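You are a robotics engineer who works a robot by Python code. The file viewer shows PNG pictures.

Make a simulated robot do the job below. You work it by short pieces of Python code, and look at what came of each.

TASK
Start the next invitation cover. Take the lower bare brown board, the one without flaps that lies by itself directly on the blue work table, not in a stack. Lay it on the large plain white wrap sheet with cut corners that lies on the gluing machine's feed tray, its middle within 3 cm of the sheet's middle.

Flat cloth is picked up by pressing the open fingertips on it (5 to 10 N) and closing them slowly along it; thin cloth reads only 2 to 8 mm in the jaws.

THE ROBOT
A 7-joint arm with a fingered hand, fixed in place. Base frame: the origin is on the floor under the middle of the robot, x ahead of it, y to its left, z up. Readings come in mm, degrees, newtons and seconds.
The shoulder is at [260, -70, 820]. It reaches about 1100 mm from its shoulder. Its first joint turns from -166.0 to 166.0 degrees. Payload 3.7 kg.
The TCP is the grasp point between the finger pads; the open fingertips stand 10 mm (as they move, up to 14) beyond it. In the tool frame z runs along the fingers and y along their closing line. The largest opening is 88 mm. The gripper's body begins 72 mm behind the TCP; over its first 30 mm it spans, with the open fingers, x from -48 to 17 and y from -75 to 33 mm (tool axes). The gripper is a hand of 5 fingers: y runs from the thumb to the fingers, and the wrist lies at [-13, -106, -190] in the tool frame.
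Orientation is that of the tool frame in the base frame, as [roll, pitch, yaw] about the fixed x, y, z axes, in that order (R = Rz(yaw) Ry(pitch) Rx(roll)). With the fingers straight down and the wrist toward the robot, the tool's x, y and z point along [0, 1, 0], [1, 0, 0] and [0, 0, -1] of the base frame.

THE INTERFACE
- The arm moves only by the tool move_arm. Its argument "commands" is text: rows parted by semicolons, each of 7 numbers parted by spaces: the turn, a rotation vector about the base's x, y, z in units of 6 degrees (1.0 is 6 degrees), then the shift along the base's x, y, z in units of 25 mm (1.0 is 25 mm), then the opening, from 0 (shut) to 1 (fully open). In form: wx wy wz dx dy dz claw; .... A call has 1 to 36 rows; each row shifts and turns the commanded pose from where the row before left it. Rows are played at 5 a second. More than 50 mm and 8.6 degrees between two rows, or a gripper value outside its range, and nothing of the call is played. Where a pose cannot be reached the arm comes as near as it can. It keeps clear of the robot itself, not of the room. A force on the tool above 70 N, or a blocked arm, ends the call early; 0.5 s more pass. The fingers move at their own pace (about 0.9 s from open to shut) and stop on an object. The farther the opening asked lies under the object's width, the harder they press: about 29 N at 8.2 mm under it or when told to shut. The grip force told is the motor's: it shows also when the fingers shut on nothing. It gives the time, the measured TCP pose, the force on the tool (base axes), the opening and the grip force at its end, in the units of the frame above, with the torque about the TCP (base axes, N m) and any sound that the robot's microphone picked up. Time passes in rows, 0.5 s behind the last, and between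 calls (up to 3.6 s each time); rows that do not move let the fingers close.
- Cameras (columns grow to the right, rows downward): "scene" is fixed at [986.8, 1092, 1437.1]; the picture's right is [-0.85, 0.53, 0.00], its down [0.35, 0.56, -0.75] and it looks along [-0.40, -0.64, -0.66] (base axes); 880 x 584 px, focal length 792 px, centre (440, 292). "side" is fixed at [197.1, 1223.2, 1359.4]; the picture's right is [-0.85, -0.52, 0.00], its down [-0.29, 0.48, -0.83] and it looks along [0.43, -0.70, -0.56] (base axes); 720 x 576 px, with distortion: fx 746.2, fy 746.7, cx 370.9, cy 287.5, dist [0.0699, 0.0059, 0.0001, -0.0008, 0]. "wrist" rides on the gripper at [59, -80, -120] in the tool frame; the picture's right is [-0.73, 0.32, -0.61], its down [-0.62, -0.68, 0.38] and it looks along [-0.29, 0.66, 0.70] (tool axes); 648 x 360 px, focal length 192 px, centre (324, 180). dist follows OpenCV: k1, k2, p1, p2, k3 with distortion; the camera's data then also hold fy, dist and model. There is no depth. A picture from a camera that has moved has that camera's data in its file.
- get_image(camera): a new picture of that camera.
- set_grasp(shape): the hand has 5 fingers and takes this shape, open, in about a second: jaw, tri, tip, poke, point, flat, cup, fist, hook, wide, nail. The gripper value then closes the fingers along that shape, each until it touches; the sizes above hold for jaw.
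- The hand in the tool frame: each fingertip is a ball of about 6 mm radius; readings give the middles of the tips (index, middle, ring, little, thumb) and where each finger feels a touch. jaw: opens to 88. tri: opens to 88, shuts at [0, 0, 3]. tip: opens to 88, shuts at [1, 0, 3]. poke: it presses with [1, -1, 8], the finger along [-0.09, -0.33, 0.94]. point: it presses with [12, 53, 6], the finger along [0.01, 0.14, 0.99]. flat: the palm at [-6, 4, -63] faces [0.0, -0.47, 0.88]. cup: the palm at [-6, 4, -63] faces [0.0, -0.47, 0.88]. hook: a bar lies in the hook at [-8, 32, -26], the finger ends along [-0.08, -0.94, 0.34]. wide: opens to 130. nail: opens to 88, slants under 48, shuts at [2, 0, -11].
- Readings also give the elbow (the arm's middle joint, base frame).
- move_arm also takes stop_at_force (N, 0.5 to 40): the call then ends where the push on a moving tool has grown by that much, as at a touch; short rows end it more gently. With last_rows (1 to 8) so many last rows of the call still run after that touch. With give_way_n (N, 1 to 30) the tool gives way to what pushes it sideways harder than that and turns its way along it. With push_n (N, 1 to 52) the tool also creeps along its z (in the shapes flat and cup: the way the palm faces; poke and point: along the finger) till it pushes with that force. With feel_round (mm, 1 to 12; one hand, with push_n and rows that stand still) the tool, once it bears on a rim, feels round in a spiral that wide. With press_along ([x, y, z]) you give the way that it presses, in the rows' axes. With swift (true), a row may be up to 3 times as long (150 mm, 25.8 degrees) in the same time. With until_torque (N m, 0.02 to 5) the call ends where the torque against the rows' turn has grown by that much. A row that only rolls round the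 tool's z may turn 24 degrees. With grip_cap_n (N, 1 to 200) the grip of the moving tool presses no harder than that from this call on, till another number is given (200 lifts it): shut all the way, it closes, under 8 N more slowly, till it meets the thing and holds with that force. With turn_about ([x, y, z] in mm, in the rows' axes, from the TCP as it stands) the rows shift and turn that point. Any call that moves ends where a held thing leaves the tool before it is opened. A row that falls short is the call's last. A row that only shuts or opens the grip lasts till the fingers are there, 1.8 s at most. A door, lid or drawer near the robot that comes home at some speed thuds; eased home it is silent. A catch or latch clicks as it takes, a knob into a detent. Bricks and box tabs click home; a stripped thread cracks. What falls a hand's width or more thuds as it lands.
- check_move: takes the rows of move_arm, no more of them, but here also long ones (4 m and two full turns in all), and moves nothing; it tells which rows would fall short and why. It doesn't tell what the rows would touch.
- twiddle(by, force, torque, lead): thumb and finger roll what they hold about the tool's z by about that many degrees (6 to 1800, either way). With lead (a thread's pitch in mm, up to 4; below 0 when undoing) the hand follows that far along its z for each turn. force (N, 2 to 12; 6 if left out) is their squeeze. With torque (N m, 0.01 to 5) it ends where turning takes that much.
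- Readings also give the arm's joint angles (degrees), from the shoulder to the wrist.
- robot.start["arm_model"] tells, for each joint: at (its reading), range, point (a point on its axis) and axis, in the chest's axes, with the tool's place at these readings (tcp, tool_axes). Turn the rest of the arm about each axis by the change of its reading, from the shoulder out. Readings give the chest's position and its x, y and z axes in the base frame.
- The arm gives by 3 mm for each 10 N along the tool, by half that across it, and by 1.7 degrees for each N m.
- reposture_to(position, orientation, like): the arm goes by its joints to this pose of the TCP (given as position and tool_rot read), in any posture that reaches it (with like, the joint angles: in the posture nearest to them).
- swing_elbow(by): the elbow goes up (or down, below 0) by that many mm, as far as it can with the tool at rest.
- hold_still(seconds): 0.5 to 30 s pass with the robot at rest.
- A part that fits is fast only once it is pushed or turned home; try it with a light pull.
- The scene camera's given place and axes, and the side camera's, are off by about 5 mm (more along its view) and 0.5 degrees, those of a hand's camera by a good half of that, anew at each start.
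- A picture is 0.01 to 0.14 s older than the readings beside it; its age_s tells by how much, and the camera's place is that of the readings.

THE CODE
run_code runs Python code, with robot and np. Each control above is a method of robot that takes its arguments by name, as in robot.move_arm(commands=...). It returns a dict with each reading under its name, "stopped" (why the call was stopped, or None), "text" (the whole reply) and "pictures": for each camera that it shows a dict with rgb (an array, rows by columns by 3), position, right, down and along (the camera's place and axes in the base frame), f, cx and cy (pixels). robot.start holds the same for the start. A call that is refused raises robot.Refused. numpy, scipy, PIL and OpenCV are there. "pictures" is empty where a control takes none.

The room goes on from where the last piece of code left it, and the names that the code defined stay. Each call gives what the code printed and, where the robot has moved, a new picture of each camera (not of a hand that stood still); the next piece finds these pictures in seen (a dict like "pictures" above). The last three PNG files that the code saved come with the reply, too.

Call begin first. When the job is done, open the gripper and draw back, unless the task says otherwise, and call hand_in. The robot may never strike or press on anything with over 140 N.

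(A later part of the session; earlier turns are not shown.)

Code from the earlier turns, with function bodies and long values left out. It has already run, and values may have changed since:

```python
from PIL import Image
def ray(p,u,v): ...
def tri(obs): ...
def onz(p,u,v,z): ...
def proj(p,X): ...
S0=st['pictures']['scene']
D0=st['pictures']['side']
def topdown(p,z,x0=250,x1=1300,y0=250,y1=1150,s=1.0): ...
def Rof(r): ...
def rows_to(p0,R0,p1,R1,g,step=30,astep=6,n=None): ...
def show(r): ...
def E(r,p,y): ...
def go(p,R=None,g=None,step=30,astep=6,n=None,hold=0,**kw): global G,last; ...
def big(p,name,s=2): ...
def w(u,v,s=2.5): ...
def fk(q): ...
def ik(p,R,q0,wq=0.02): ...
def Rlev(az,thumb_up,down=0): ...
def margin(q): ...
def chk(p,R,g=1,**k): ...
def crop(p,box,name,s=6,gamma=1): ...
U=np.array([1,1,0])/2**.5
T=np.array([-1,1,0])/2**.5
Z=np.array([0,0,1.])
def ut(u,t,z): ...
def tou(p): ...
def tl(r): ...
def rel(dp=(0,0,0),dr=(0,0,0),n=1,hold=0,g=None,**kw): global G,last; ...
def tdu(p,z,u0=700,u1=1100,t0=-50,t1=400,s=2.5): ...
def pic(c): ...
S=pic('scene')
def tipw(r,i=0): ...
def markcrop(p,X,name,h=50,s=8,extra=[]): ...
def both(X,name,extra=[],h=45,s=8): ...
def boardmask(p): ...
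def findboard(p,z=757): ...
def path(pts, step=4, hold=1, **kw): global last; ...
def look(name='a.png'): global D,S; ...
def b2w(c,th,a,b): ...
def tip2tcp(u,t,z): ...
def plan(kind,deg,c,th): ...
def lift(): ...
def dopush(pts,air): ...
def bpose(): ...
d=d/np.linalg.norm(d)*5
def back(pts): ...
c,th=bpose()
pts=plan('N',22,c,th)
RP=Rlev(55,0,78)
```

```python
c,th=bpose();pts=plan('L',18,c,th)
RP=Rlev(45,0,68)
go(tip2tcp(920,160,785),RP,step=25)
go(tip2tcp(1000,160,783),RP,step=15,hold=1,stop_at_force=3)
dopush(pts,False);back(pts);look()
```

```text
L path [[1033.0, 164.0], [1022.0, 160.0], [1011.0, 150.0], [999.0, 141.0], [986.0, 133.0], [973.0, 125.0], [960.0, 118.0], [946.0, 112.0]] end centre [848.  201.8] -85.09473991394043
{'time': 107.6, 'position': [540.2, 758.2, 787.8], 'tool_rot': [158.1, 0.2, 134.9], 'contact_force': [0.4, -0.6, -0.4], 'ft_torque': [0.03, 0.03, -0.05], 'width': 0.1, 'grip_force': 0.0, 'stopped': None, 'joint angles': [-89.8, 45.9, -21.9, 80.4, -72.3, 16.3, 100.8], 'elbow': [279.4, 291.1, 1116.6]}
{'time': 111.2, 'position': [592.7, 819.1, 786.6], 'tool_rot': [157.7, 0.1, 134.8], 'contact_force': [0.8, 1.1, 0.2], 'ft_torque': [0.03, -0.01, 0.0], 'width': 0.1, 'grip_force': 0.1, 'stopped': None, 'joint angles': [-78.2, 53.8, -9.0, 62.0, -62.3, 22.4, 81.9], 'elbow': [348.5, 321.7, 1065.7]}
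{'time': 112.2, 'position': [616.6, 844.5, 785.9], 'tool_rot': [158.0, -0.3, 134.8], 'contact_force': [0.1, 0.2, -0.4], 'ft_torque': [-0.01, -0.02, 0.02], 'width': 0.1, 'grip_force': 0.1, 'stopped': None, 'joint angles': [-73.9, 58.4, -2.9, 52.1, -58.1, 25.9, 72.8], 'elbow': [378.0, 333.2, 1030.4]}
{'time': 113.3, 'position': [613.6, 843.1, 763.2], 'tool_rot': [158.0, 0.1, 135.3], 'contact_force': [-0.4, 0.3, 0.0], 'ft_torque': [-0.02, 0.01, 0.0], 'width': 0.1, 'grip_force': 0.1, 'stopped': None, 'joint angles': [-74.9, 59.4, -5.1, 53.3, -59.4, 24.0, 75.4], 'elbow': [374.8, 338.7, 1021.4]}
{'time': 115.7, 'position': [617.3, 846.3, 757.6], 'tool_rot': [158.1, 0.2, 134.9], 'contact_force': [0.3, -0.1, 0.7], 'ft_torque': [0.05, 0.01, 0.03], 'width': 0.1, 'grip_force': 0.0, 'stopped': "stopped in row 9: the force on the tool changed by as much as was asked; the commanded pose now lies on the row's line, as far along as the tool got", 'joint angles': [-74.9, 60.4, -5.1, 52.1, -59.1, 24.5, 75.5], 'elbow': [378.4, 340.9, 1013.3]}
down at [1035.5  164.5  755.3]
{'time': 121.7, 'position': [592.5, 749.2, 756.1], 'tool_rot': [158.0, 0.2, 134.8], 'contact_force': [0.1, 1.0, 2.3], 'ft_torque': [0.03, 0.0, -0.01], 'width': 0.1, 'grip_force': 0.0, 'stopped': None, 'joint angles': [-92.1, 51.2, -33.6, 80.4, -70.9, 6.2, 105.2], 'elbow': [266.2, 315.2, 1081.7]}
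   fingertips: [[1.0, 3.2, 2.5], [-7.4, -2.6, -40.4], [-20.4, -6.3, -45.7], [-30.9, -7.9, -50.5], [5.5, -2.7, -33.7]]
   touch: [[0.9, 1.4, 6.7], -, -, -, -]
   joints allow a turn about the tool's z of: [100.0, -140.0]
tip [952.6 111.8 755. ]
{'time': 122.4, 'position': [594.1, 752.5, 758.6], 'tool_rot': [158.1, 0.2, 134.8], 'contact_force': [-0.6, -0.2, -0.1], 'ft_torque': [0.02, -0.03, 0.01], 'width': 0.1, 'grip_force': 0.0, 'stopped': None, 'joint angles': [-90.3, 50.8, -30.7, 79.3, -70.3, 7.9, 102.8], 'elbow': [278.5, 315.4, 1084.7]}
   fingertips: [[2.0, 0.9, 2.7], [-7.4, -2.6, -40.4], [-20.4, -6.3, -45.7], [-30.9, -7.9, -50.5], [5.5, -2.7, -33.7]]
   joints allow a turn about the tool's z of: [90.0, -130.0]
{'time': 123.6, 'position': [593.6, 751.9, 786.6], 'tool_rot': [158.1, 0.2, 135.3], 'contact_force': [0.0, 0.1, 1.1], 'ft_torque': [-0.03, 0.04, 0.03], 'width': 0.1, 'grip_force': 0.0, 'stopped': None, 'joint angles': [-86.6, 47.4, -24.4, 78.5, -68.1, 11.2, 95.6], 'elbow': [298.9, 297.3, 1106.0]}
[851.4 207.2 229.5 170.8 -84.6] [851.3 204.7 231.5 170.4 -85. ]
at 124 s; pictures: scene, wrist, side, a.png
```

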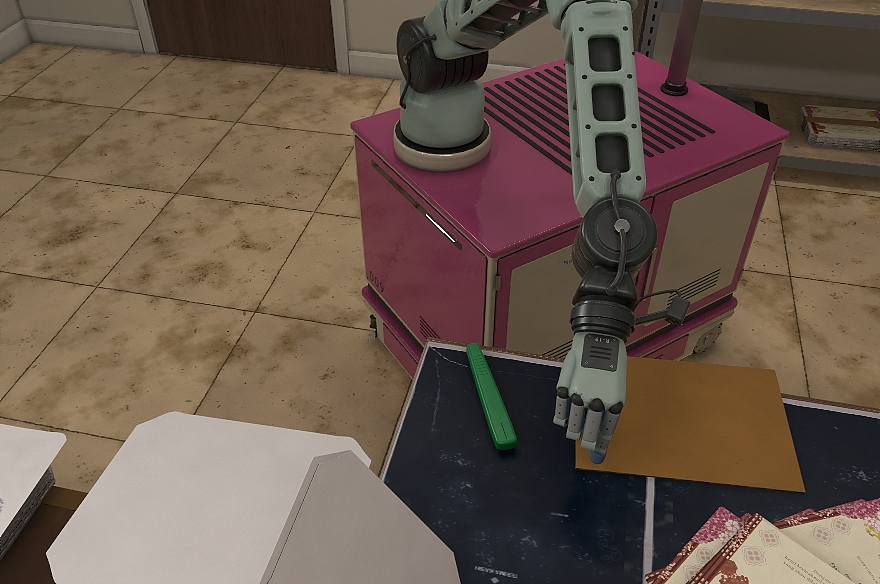

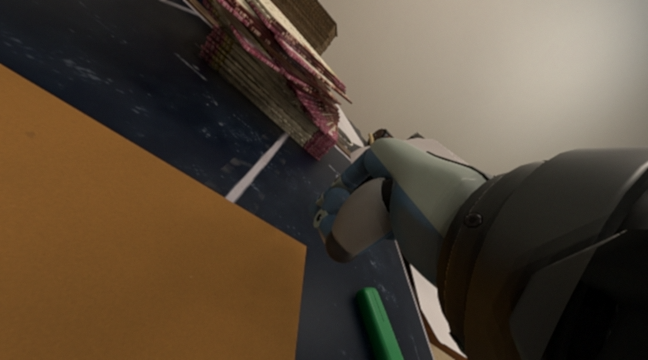

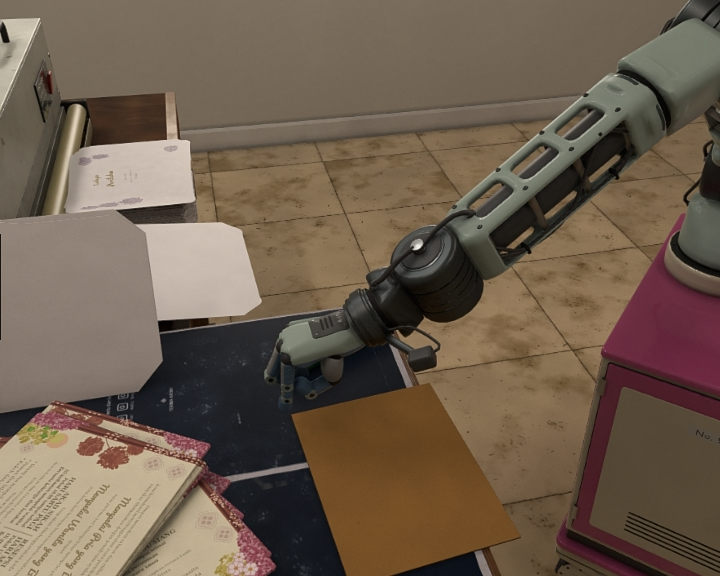

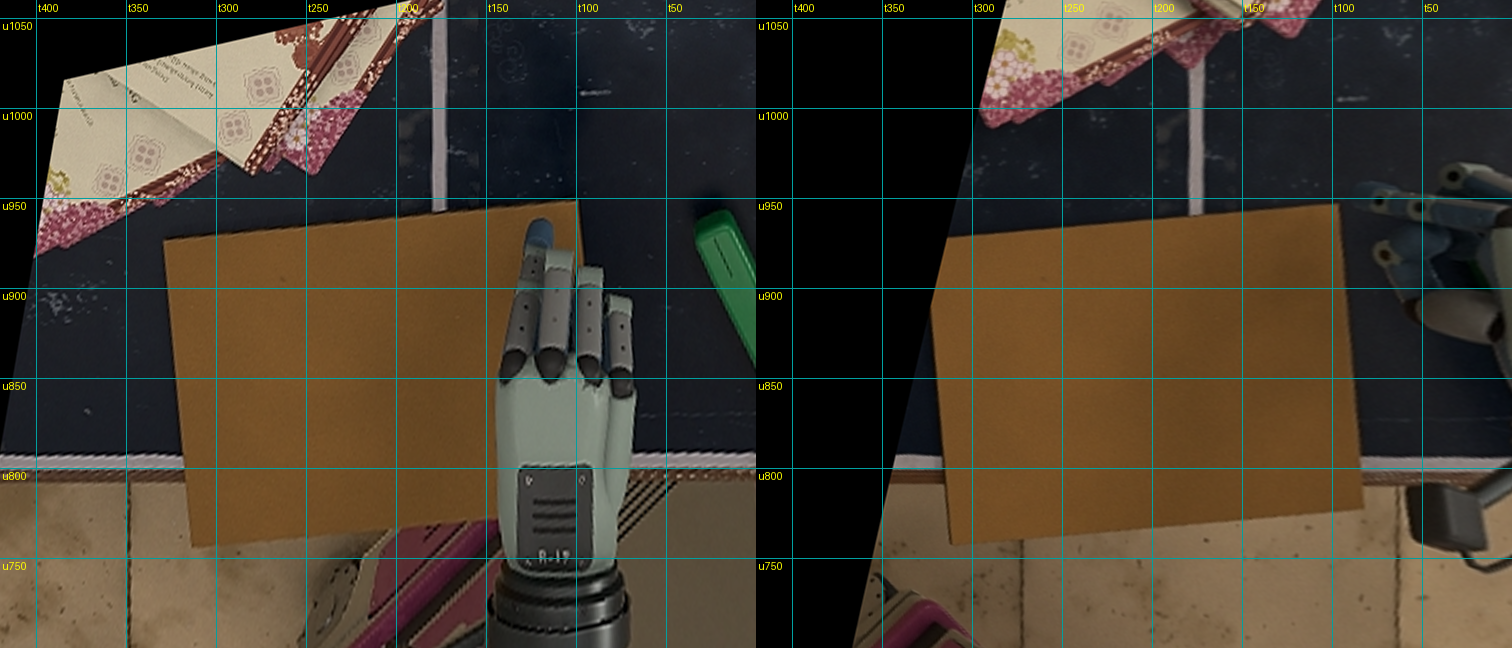

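```python
c,th=bpose();pts=plan('L',5.2,c,th)
RP=Rlev(45,0,78)
dopush(pts,False);back(pts)
go(ut(900,60,900),E(180,0,130),step=20,hold=1)
look()
```

```text
L path [[965.0, 117.0], [953.0, 116.0], [929.0, 107.0]] end centre [838.5 204.5] -89.76881427764893
{'time': 124.5, 'position': [601.0, 765.3, 787.2], 'tool_rot': [167.7, -0.2, 134.7], 'contact_force': [-0.3, 0.6, -0.1], 'ft_torque': [0.02, -0.01, -0.02], 'width': 0.1, 'grip_force': 0.0, 'stopped': None, 'joint angles': [-70.0, 48.2, 2.1, 68.5, -53.0, 26.5, 67.1], 'elbow': [385.4, 281.6, 1098.1]}
{'time': 125.5, 'position': [600.6, 763.2, 763.9], 'tool_rot': [167.8, -0.3, 135.2], 'contact_force': [0.6, -0.1, 0.0], 'ft_torque': [-0.05, 0.01, -0.04], 'width': 0.1, 'grip_force': 0.0, 'stopped': None, 'joint angles': [-70.9, 49.2, 0.2, 70.0, -54.3, 23.9, 69.3], 'elbow': [384.0, 288.2, 1094.4]}
{'time': 127.7, 'position': [600.6, 762.3, 758.6], 'tool_rot': [168.4, -0.1, 135.2], 'contact_force': [-0.3, -1.0, 0.5], 'ft_torque': [0.02, 0.04, 0.0], 'width': 0.1, 'grip_force': 0.1, 'stopped': "stopped in row 8: the force on the tool changed by as much as was asked; the commanded pose now lies on the row's line, as far along as the tool got", 'joint angles': [-70.6, 49.6, 0.7, 69.6, -53.8, 24.3, 68.6], 'elbow': [384.5, 291.7, 1093.1]}
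down at [964.9 116.4 755.7]
{'time': 129.8, 'position': [582.7, 730.4, 758.0], 'tool_rot': [168.4, -0.1, 135.2], 'contact_force': [0.2, 1.2, 2.7], 'ft_torque': [-0.01, 0.01, -0.02], 'width': 0.1, 'grip_force': 0.0, 'stopped': None, 'joint angles': [-74.5, 45.1, -4.9, 78.9, -56.9, 19.9, 75.6], 'elbow': [361.3, 275.3, 1120.0]}
   fingertips: [[2.2, -0.4, 1.7], [-7.4, -2.6, -40.4], [-20.4, -6.3, -45.7], [-30.9, -7.9, -50.5], [5.5, -2.7, -33.7]]
   touch: [[4.3, 1.4, 7.3], -, -, -, -]
   joints allow a turn about the tool's z of: [90.0, -130.0]
tip [928.4 106.6 756.3]
{'time': 130.5, 'position': [584.5, 733.1, 759.6], 'tool_rot': [168.4, -0.1, 135.2], 'contact_force': [1.0, 0.5, 0.2], 'ft_torque': [-0.02, -0.01, 0.0], 'width': 0.1, 'grip_force': 0.1, 'stopped': None, 'joint angles': [-73.8, 45.4, -3.9, 77.8, -56.3, 20.7, 74.3], 'elbow': [363.4, 274.0, 1116.6]}
   fingertips: [[2.2, -1.3, 3.4], [-7.4, -2.6, -40.4], [-20.4, -6.3, -45.7], [-30.9, -7.9, -50.5], [5.5, -2.7, -33.7]]
   joints allow a turn about the tool's z of: [90.0, -120.0]
{'time': 131.5, 'position': [584.1, 734.6, 789.1], 'tool_rot': [167.9, 0.3, 134.8], 'contact_force': [0.8, -0.1, -0.9], 'ft_torque': [0.01, 0.0, 0.01], 'width': 0.1, 'grip_force': 0.0, 'stopped': None, 'joint angles': [-73.1, 43.9, -2.3, 76.5, -54.7, 23.4, 71.6], 'elbow': [367.7, 268.3, 1126.7]}
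{'time': 133.4, 'position': [593.7, 678.8, 898.8], 'tool_rot': [179.9, 0.0, 130.1], 'contact_force': [-0.4, 0.4, -0.3], 'ft_torque': [0.01, 0.03, 0.02], 'width': 0.1, 'grip_force': 0.2, 'stopped': None, 'joint angles': [-61.1, 36.8, 13.3, 70.6, -36.7, 45.0, 49.2], 'elbow': [399.1, 206.0, 1168.7]}
[837.3 208.6 230.  170.5 -89.9] [837.5 205.4 233.5 169.7  89.8]
at 133 s; pictures: scene, wrist, side, a.png
```

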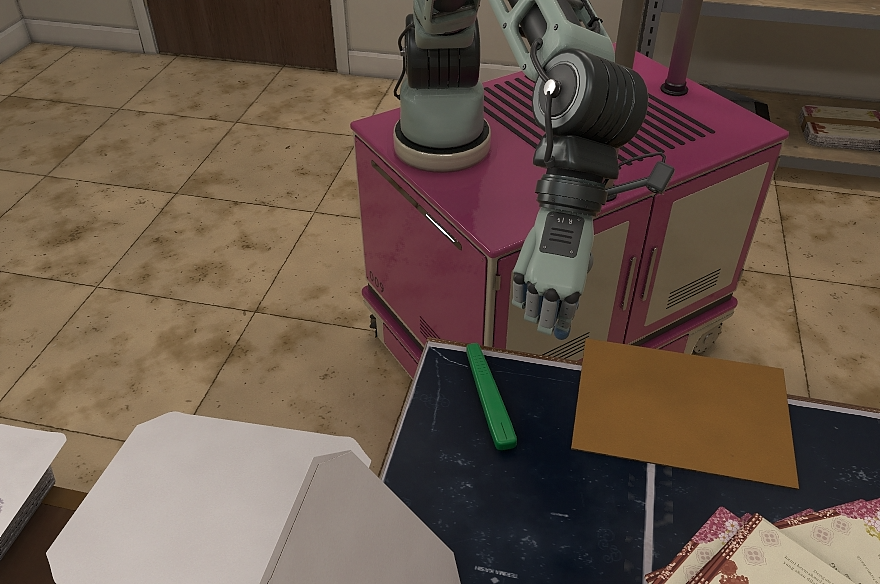

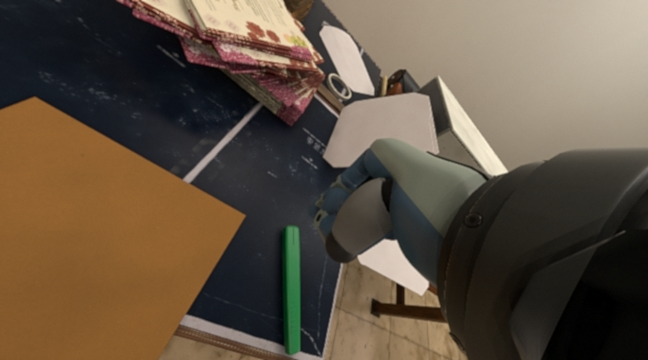

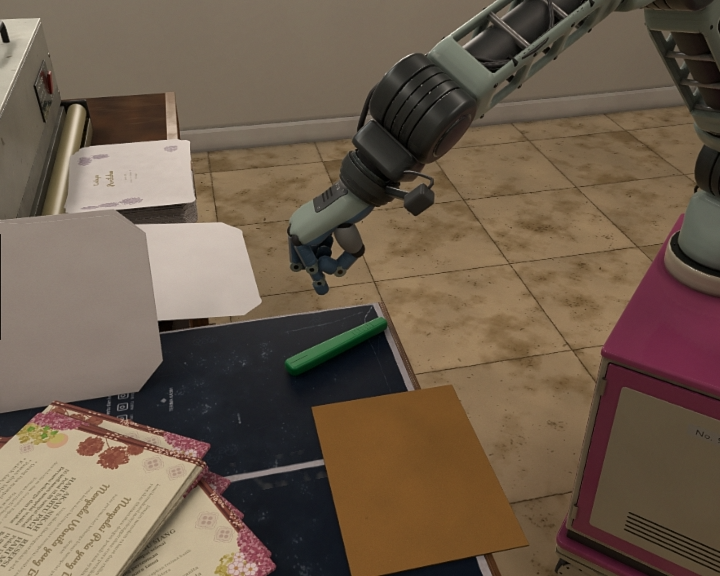

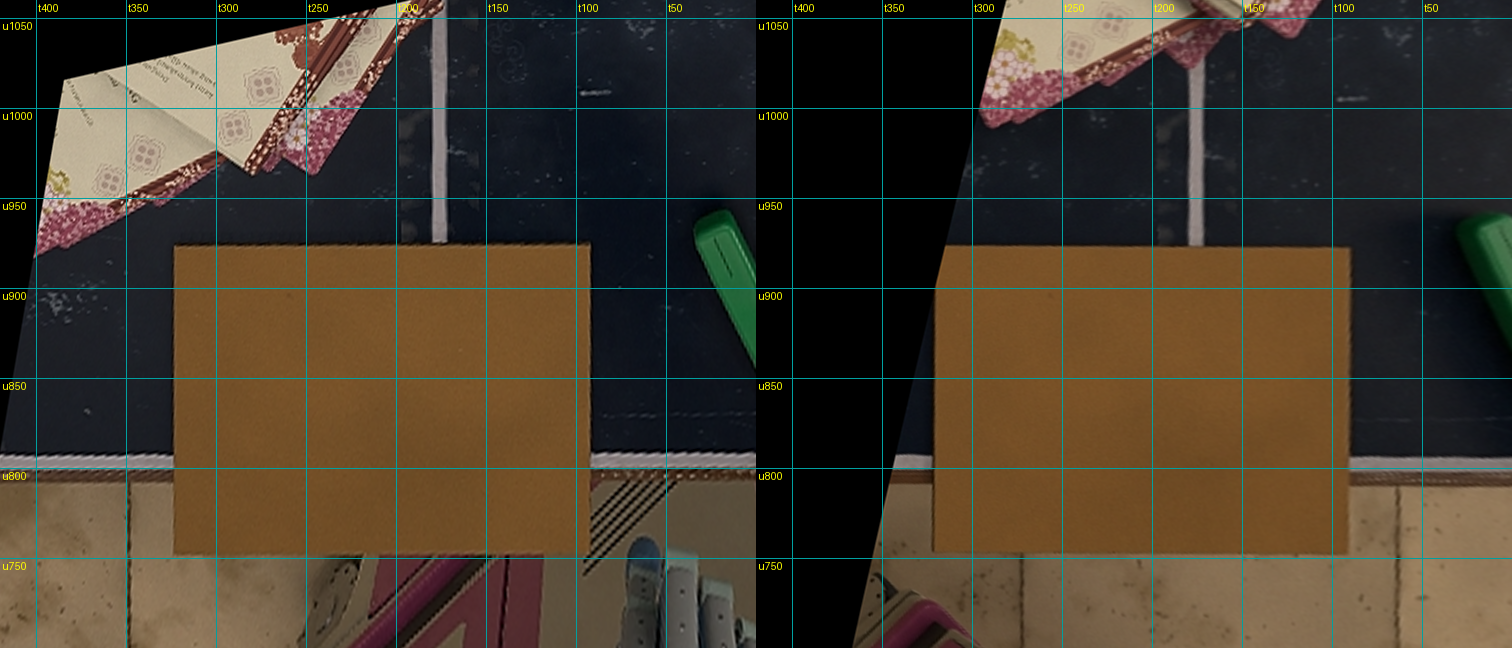

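```python
az=np.radians(47.8);V=np.array([np.cos(az),np.sin(az),0]);TS=np.array([-np.sin(az),np.cos(az),0])
def vt(v,t,z): return v*V+t*TS+z*Z
def tov(p): p=np.array(p);return np.array([p@V,p@TS,p[2]])
RP=Rlev(47.8,0,80)
go([700,500,900],RP)
go(vt(1030,-301,830),RP,hold=1)
probe=[]
def touchdown(v,t,zexp):
    go(vt(v,t,zexp+22),RP,step=10,hold=2)
    r=go(vt(v,t,zexp+1),RP,step=1,stop_at_force=1.5);tl(r)
    tp=tipw(r);print('tip',tov(tp));probe.append(tov(tp));return r
touchdown(1030,-301,760)
```

```text
{'time': 135.3, 'position': [700.7, 500.0, 903.5], 'tool_rot': [170.1, -0.2, 137.9], 'contact_force': [-0.7, 1.4, -0.2], 'ft_torque': [-0.01, -0.02, -0.02], 'width': 0.1, 'grip_force': 0.0, 'stopped': None, 'joint angles': [-39.3, 21.0, 16.4, 99.5, -34.7, 15.6, 34.2], 'elbow': [409.8, 66.9, 1240.9]}
{'time': 138.2, 'position': [914.6, 560.8, 827.8], 'tool_rot': [169.8, 0.3, 137.3], 'contact_force': [-0.6, 0.2, -0.2], 'ft_torque': [0.02, 0.03, -0.04], 'width': 0.1, 'grip_force': 0.0, 'stopped': None, 'joint angles': [-29.5, 49.4, 26.0, 63.8, -33.0, 24.5, 15.6], 'elbow': [581.1, 132.9, 1098.0]}
{'time': 139.7, 'position': [914.9, 560.4, 781.6], 'tool_rot': [170.1, -0.2, 137.9], 'contact_force': [0.0, 0.4, 0.5], 'ft_torque': [0.0, 0.01, -0.01], 'width': 0.1, 'grip_force': 0.0, 'stopped': None, 'joint angles': [-29.8, 51.5, 24.3, 66.1, -33.3, 20.0, 16.4], 'elbow': [588.1, 135.6, 1080.7]}
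{'time': 144.4, 'position': [914.3, 562.4, 763.1], 'tool_rot': [170.1, -0.2, 137.9], 'contact_force': [-0.1, -0.1, -0.9], 'ft_torque': [0.02, -0.01, 0.0], 'width': 0.1, 'grip_force': 0.1, 'stopped': "stopped in row 21: the force on the tool changed by as much as was asked; the commanded pose now lies on the row's line, as far along as the tool got", 'joint angles': [-30.4, 52.3, 23.0, 66.9, -33.6, 18.2, 17.2], 'elbow': [588.0, 143.1, 1075.4]}
   fingertips: [[2.1, -0.6, 2.3], [-7.4, -2.6, -40.4], [-21.6, -5.9, -47.1], [-30.9, -7.9, -50.5], [5.5, -2.7, -33.7]]
   joints allow a turn about the tool's z of: [90.0, -70.0]
   stopped in row 21: the force on the tool changed by as much as was asked; the commanded pose now lies on the row's line, as far along as the tool got
tip [1030.6 -297.4  760.7]
at 144 s; pictures: scene, wrist, side
```

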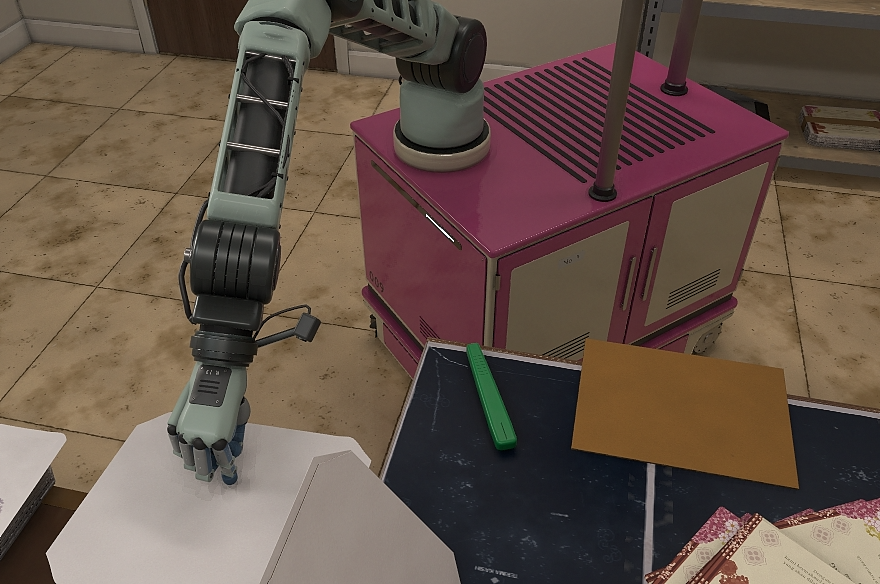

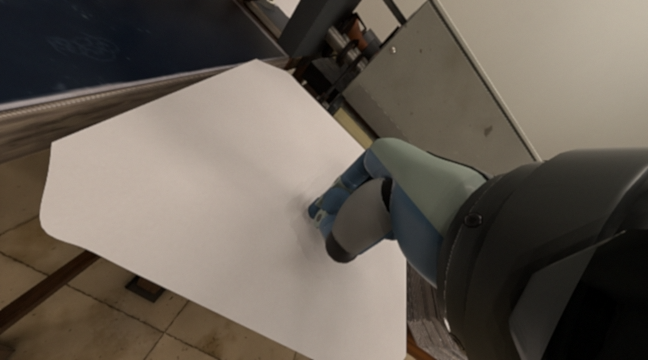

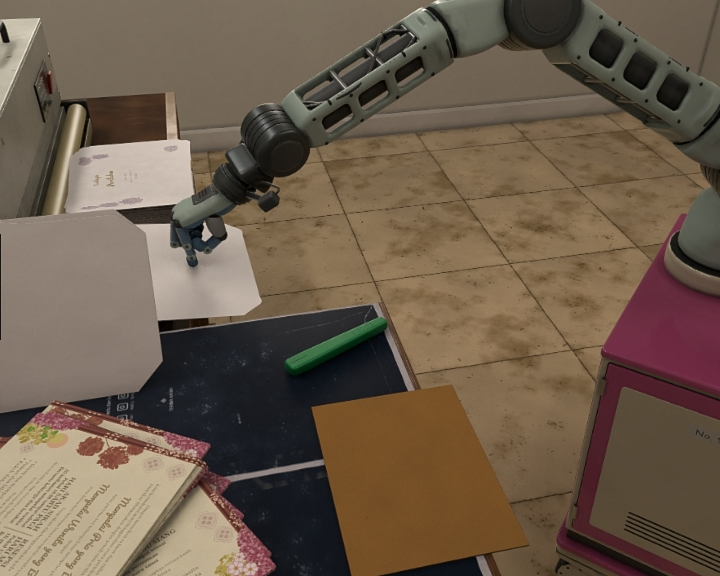

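```python
go(vt(1030,-301,785),RP,step=10)
touchdown(1110,-301,768)
go(vt(1100,-301,795),RP,step=10)
go(vt(1000,-301,785),RP,step=20)
touchdown(965,-301,749)
Sx=pic('scene');big(Sx,'a.png',2)
go(vt(965,-301,800),RP,step=10)
print(np.array(probe))
```

```text
{'time': 145.3, 'position': [915.9, 559.2, 783.8], 'tool_rot': [170.1, 0.2, 137.9], 'contact_force': [-0.7, -0.7, 0.2], 'ft_torque': [-0.01, 0.0, 0.0], 'width': 0.1, 'grip_force': 0.0, 'stopped': None, 'joint angles': [-30.1, 51.1, 23.8, 66.2, -33.1, 20.2, 16.2], 'elbow': [587.3, 139.7, 1083.9]}
{'time': 147.8, 'position': [968.1, 621.8, 791.2], 'tool_rot': [169.8, 0.0, 137.9], 'contact_force': [-0.1, -1.2, 0.2], 'ft_torque': [-0.01, -0.02, -0.01], 'width': 0.1, 'grip_force': 0.0, 'stopped': None, 'joint angles': [-34.7, 65.7, 29.2, 35.8, -31.2, 35.2, 6.0], 'elbow': [608.6, 196.8, 978.6]}
{'time': 152.4, 'position': [968.1, 618.4, 771.6], 'tool_rot': [170.2, 0.0, 137.9], 'contact_force': [-0.3, 0.8, 0.6], 'ft_torque': [0.02, 0.0, 0.01], 'width': 0.1, 'grip_force': 0.0, 'stopped': "stopped in row 21: the force on the tool changed by as much as was asked; the commanded pose now lies on the row's line, as far along as the tool got", 'joint angles': [-34.4, 66.2, 28.6, 37.4, -31.2, 33.6, 6.4], 'elbow': [613.0, 194.5, 973.9]}
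   fingertips: [[2.1, -0.6, 2.3], [-7.4, -2.6, -40.4], [-21.6, -5.9, -47.1], [-30.9, -7.9, -50.5], [5.5, -2.7, -33.7]]
   joints allow a turn about the tool's z of: [40.0, -20.0]
   stopped in row 21: the force on the tool changed by as much as was asked; the commanded pose now lies on the row's line, as far along as the tool got
tip [1108.2 -299.7  769.2]
{'time': 153.4, 'position': [963.1, 612.3, 795.4], 'tool_rot': [170.1, 0.1, 137.8], 'contact_force': [1.1, -0.8, 0.4], 'ft_torque': [0.01, 0.0, -0.01], 'width': 0.1, 'grip_force': 0.1, 'stopped': None, 'joint angles': [-33.7, 63.3, 28.4, 40.2, -30.9, 33.8, 7.2], 'elbow': [606.8, 186.1, 997.9]}
{'time': 154.9, 'position': [894.8, 538.5, 783.4], 'tool_rot': [170.1, 0.0, 137.9], 'contact_force': [-0.5, 0.2, 0.0], 'ft_torque': [0.0, 0.02, -0.02], 'width': 0.1, 'grip_force': 0.0, 'stopped': None, 'joint angles': [-30.1, 46.9, 21.3, 73.8, -32.0, 16.1, 17.6], 'elbow': [572.4, 127.1, 1108.6]}
{'time': 156.2, 'position': [870.5, 513.7, 772.1], 'tool_rot': [169.6, -0.1, 137.9], 'contact_force': [0.0, -0.1, -0.8], 'ft_torque': [0.02, -0.02, 0.01], 'width': 0.1, 'grip_force': 0.1, 'stopped': None, 'joint angles': [-30.7, 42.9, 17.8, 82.6, -32.1, 9.9, 20.3], 'elbow': [548.8, 115.9, 1135.2]}
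{'time': 160.9, 'position': [870.1, 513.6, 754.3], 'tool_rot': [170.2, 0.0, 137.9], 'contact_force': [-0.4, -0.7, 2.7], 'ft_torque': [0.01, -0.01, 0.0], 'width': 0.1, 'grip_force': 0.0, 'stopped': "stopped in row 21: the force on the tool changed by as much as was asked; the commanded pose now lies on the row's line, as far along as the tool got", 'joint angles': [-31.5, 43.9, 16.5, 82.9, -32.2, 8.8, 20.6], 'elbow': [555.2, 123.2, 1130.0]}
   fingertips: [[2.0, 0.6, 3.1], [-7.4, -2.6, -40.4], [-21.6, -5.9, -47.1], [-30.9, -7.9, -50.5], [5.5, -2.7, -33.7]]
   touch: [[4.8, 2.6, 8.9], -, -, -, -]
   joints allow a turn about the tool's z of: [130.0, -110.0]
   stopped in row 21: the force on the tool changed by as much as was asked; the commanded pose now lies on the row's line, as far along as the tool got
tip [ 966.1 -297.6  751.3]
{'time': 162.3, 'position': [871.4, 511.3, 800.4], 'tool_rot': [170.2, 0.0, 137.9], 'contact_force': [1.1, -0.4, 0.3], 'ft_torque': [-0.04, 0.02, 0.02], 'width': 0.1, 'grip_force': 0.1, 'stopped': None, 'joint angles': [-29.0, 41.7, 20.7, 81.2, -31.0, 13.7, 18.2], 'elbow': [549.1, 108.8, 1141.5]}
[[1030.6 -297.4  760.7]
 [1108.2 -299.7  769.2]
 [ 966.1 -297.6  751.3]]
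at 162 s; pictures: scene, wrist, side, a.png
```

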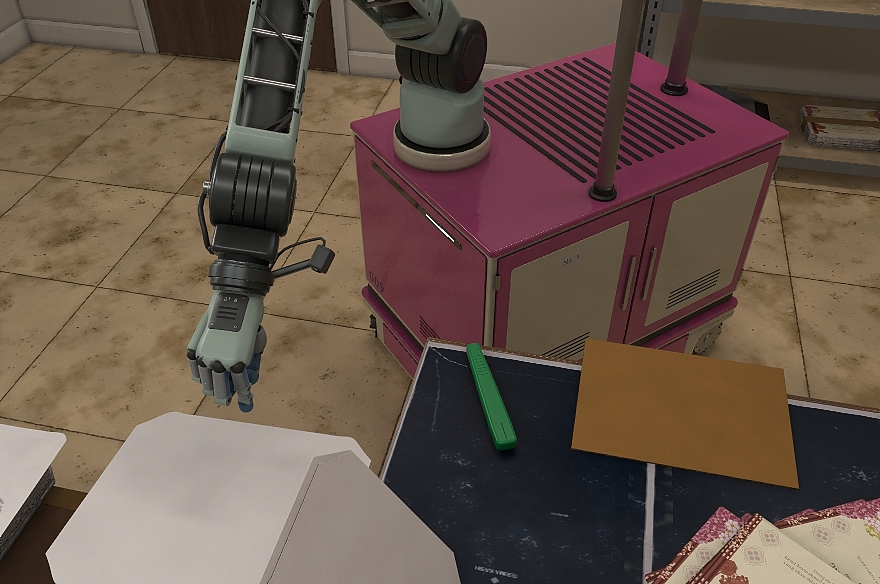

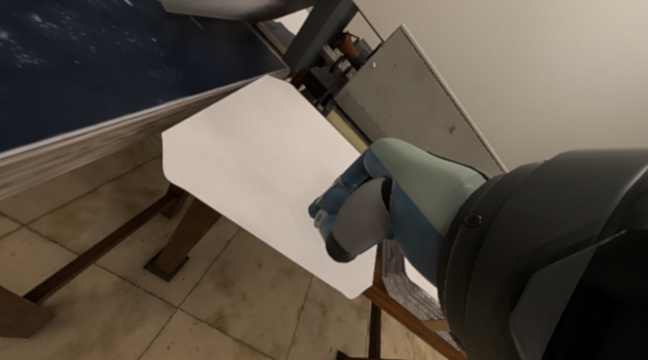

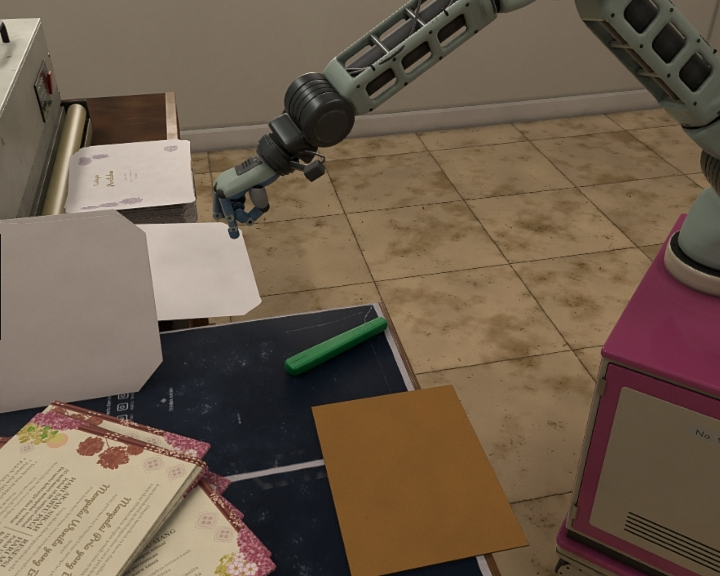

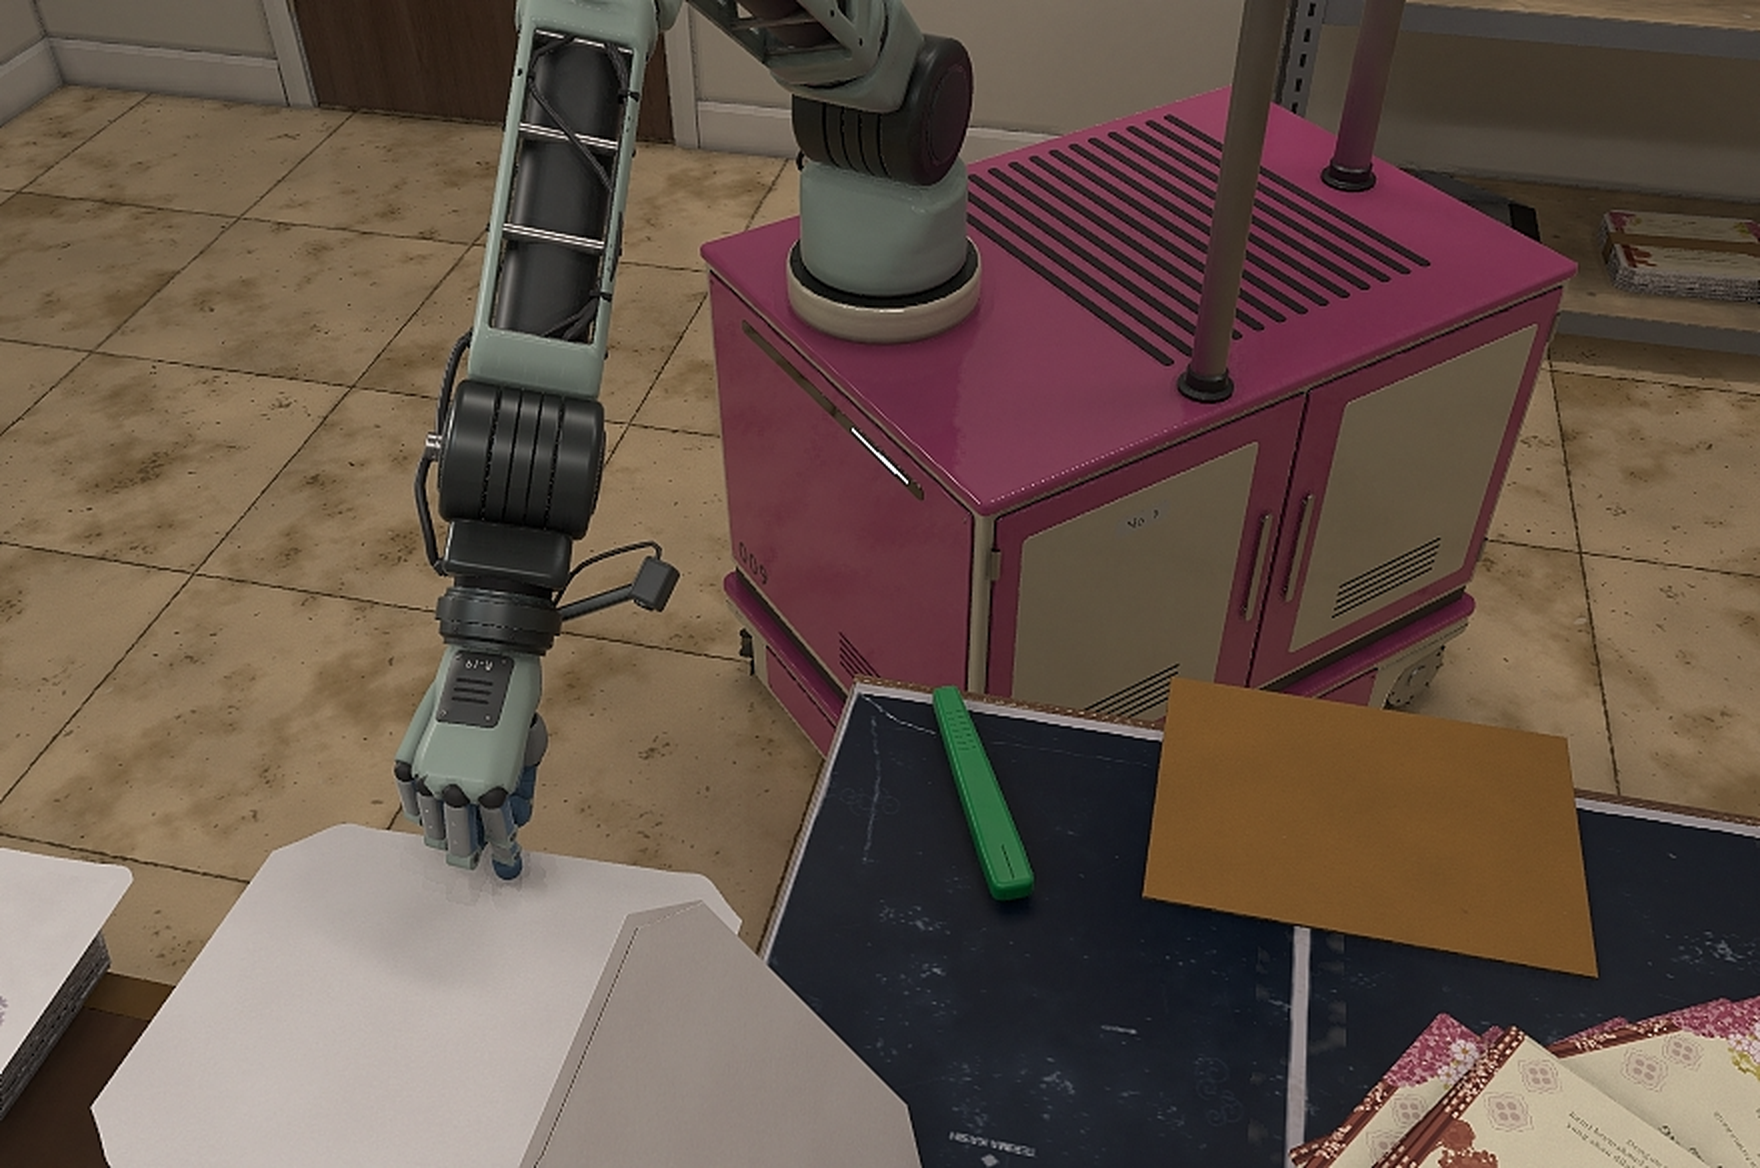

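```python
S=pic('scene');D=pic('side')
def diffim(a,b,box,s=3):
    A=a['rgb'].astype(float).mean(2);B=b['rgb'].astype(float).mean(2)
    d=np.clip(128+2*(B-A),0,255).astype(np.uint8)[box[1]:box[3],box[0]:box[2]]
    return Image.fromarray(d).resize((d.shape[1]*s,d.shape[0]*s),Image.NEAREST)
diffim(S0,Sx,(0,390,420,584)).save('a.png');diffim(S0,S,(0,390,420,584)).save('b.png');diffim(D0,D,(100,190,300,350),5).save('c.png')
```

```text
at 162 s; pictures: a.png, b.png, c.png
```

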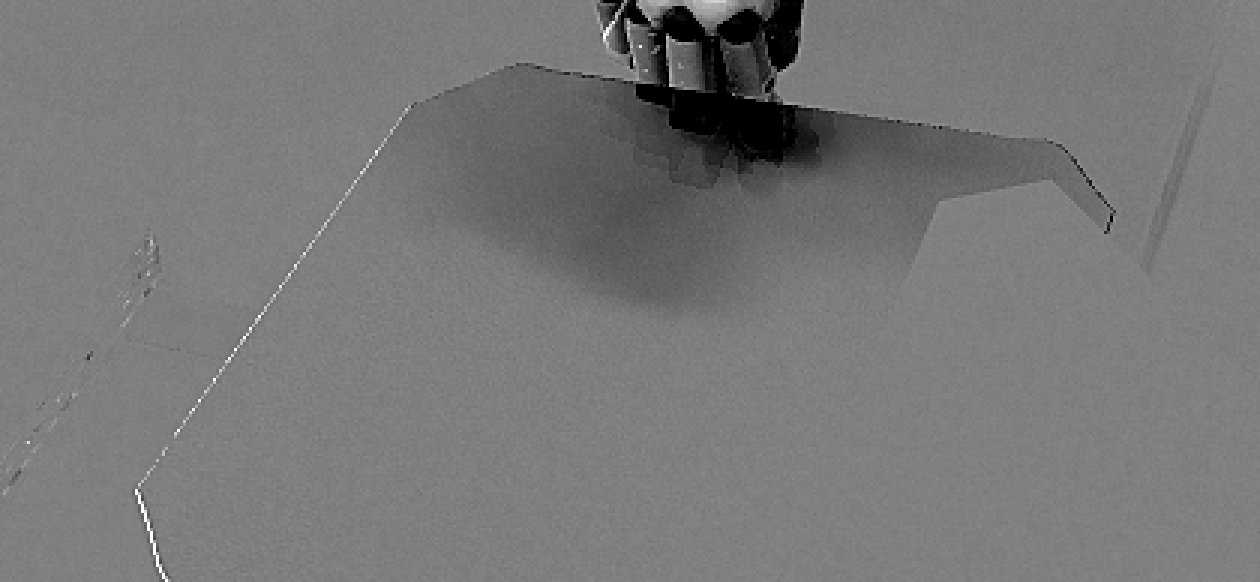

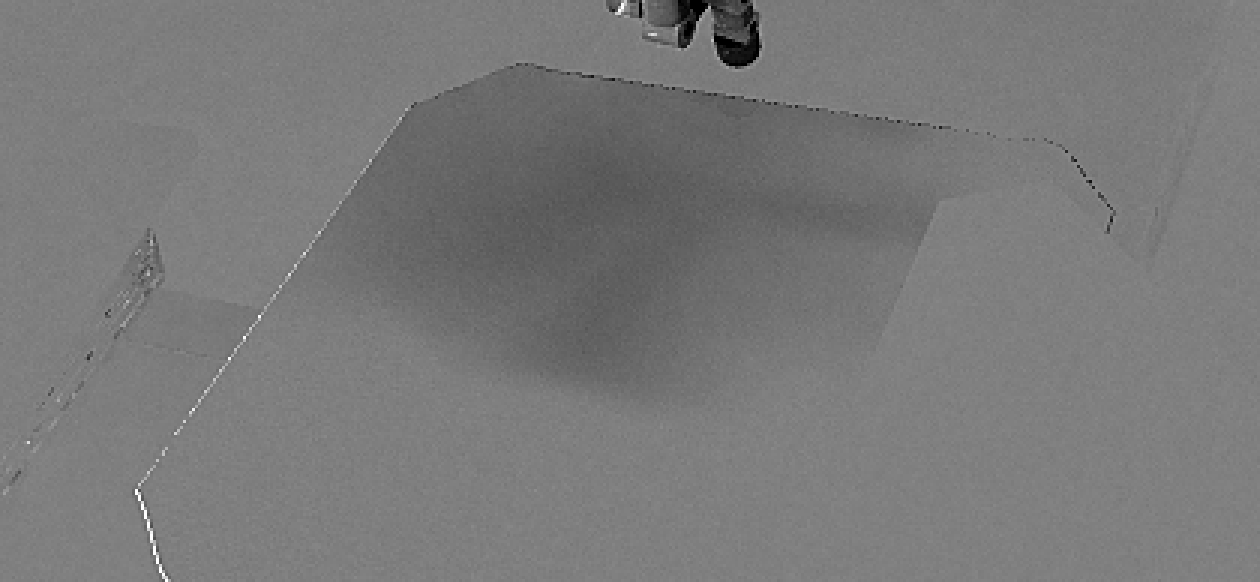

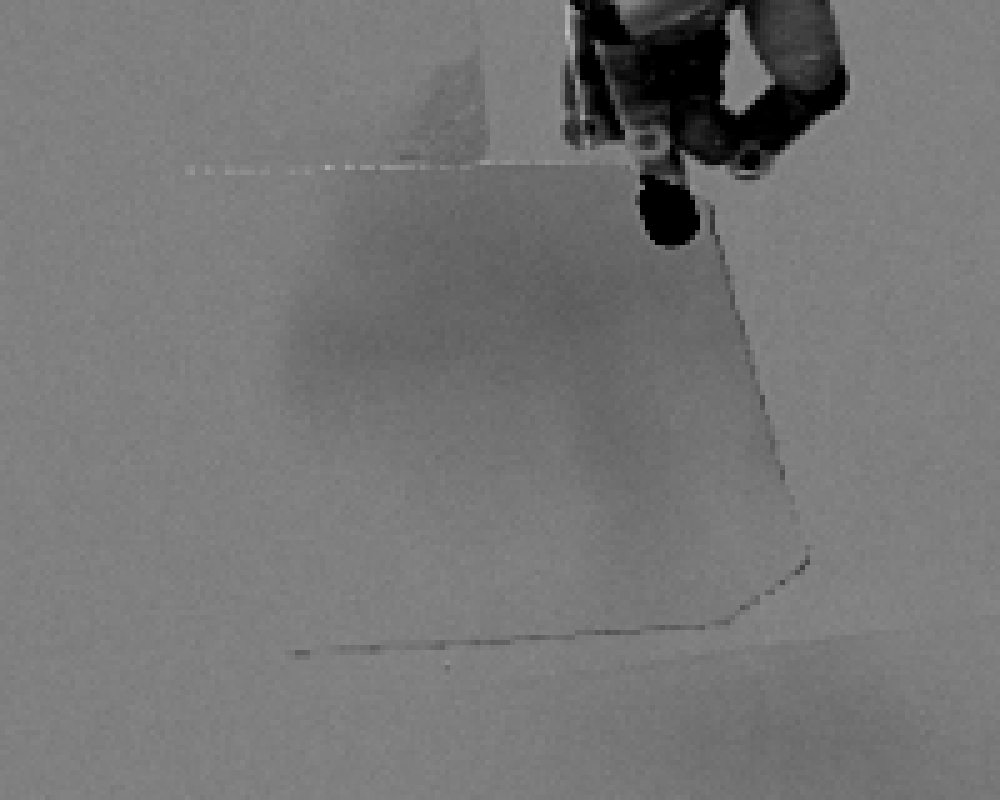

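```python
go([780,420,900],Rlev(47,0,80))
r=robot.set_grasp(shape='jaw');last=r;G=1
for nm,p,a,dn in [('pre',ut(715,209,751),45,0),('pick',ut(772,209,751),45,0),('lift',ut(740,209,830),45,0),('mid',ut(720,-50,850),46,0),('place',vt(932,-299,743),47.8,-7)]:
    for q0 in ([-40,100,80,100,-45,-100,-85],[-43,90,69,99,-38,-105,-78],[-100,62,-20,99,45,-100,-5]):
        q,e=ik(p,Rlev(a,0,dn),q0,wq=0.05);print(nm,q,round(e,1),round(margin(q)),fk(q)[2][[3,5]].round().tolist())
```

```text
{'time': 164.0, 'position': [778.8, 419.4, 898.8], 'tool_rot': [169.5, 0.0, 136.8], 'contact_force': [-0.9, -0.5, 0.0], 'ft_torque': [0.02, -0.02, -0.02], 'width': 0.1, 'grip_force': 0.0, 'stopped': None, 'joint angles': [-20.0, 21.9, 27.2, 100.8, -25.7, 13.0, 17.0], 'elbow': [449.4, 20.6, 1237.6]}
pre [ -43.3  100.7   77.   104.4  -49.7 -107.8  -91.2] 0.0 7 [[564.0, 273.0, 724.0], [232.0, 510.0, 645.0]]
pre [ -46.    92.    69.1  104.4  -40.  -115.   -83.5] 0.0 0 [[555.0, 292.0, 789.0], [232.0, 510.0, 645.0]]
pre [-105.    60.   -15.9  104.4   51.7 -106.1   -5.1] 0.0 9 [[161.0, 342.0, 1018.0], [232.0, 510.0, 645.0]]
pick [ -42.7  100.4   78.    97.3  -47.9 -102.   -86. ] 0.0 13 [[568.0, 270.0, 728.0], [273.0, 551.0, 645.0]]
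pick [ -45.2   91.9   69.5   97.3  -38.3 -108.6  -78.6] 0.0 6 [[560.0, 288.0, 790.0], [273.0, 551.0, 645.0]]
pick [-101.7   62.4  -17.6   97.3   48.7 -101.3   -6.3] 0.0 14 [[185.0, 355.0, 1001.0], [273.0, 551.0, 645.0]]
lift [ -42.4   95.4   82.5  104.5  -43.8 -103.6  -92.9] 0.0 11 [[575.0, 273.0, 771.0], [250.0, 528.0, 724.0]]
lift [ -44.2   86.2   74.2  104.5  -34.4 -110.1  -84.5] 0.0 5 [[566.0, 284.0, 840.0], [250.0, 528.0, 724.0]]
lift [-104.9   52.6  -18.6  104.6   47.8 -100.    -9. ] 0.0 15 [[171.0, 314.0, 1072.0], [250.0, 528.0, 724.0]]
mid [ -8.5  91.4  79.2 132.  -44.8 -98.4 -87.4] 0.0 15 [[715.0, 40.0, 801.0], [422.0, 329.0, 744.0]]
mid [ -11.5   79.7   71.9  132.   -38.3 -107.2  -77.2] 0.0 8 [[704.0, 61.0, 890.0], [422.0, 329.0, 744.0]]
mid [ -92.5   44.6  -28.3  132.    34.3 -111.2   15.3] 0.0 4 [[264.0, 284.0, 1126.0], [422.0, 329.0, 744.0]]
place [ -1.   91.2  64.6  92.5 -60.6 -81.3 -41.6] 0.0 27 [[725.0, -24.0, 793.0], [739.0, 351.0, 615.0]]
place [ -5.4  83.6  55.1  92.5 -52.7 -89.5 -36.2] 0.0 26 [[721.0, 8.0, 848.0], [739.0, 351.0, 615.0]]
place [ -64.5   71.4  -33.4   92.5   25.7 -106.9   28.8] 0.0 8 [[476.0, 329.0, 936.0], [739.0, 351.0, 615.0]]
at 165 s; pictures: scene, wrist, side
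```

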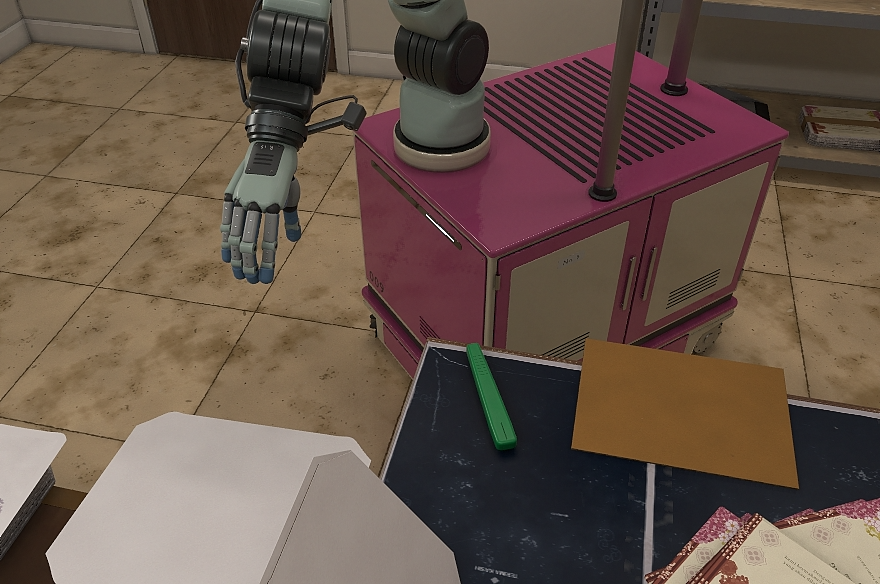

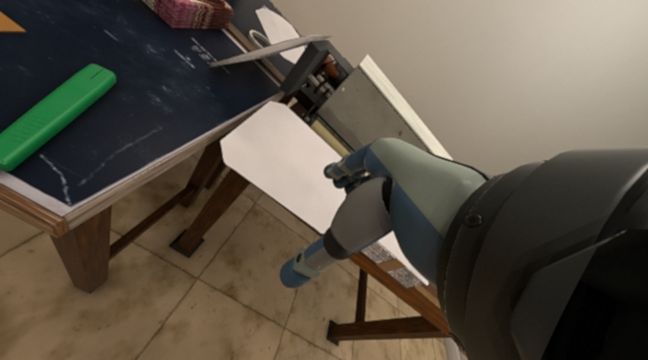

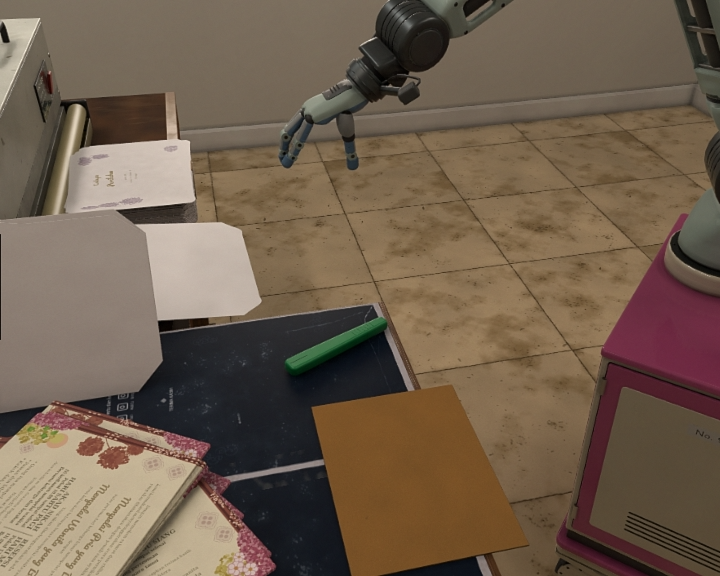

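```python
pm=ut(760,-150,950);Rm=Rlev(47,0,0)
q,e=ik(pm,Rm,[0,85,80,125,-43,-90,-85],wq=0.05);print(q,e)
q0=np.array(last['joint angles'])
for s in np.linspace(0,1,6):
    P,R_,pp=fk(q0+(q-q0)*s);print(P,pp[3],pp[5])
r=robot.reposture_to(position=[float(v) for v in pm],orientation=[float(v) for v in Rm.as_euler('xyz',degrees=True)],like=[float(v) for v in q]);last=r;show(r);tl(r)
```

```text
[  6.1  83.3  89.6 131.3 -33.3 -83.3 -78.9] 0.014276749819599872
[778.5 420.1 900.2] [ 450.3   19.4 1238.7] [ 693.3  310.1 1067.7]
[720.9 490.1 798.3] [ 533.    29.5 1187.5] [673.6 336.5 945.2]
[650.  537.9 764.1] [ 605.9   21.6 1122.5] [631.  344.2 861.7]
[600.9 554.  798.7] [ 664.3   -1.6 1046.7] [582.5 338.3 822. ]
[599.  522.5 875.8] [704.9 -36.3 963.1] [543.7 319.3 820.6]
[643.5 431.3 950. ] [725.3 -78.  874.5] [523.2 284.  844. ]
Traceback (most recent call last):
  File "code32", line 7, in <module>
    r=robot.reposture_to(position=[float(v) for v in pm],orientation=[float(v) for v in Rm.as_euler('xyz',degrees=True)],like=[float(v) for v in q]);last=r;show(r);tl(r)
Refused: it found no way there; nothing moved
at 167 s; pictures: scene, wrist, side
```

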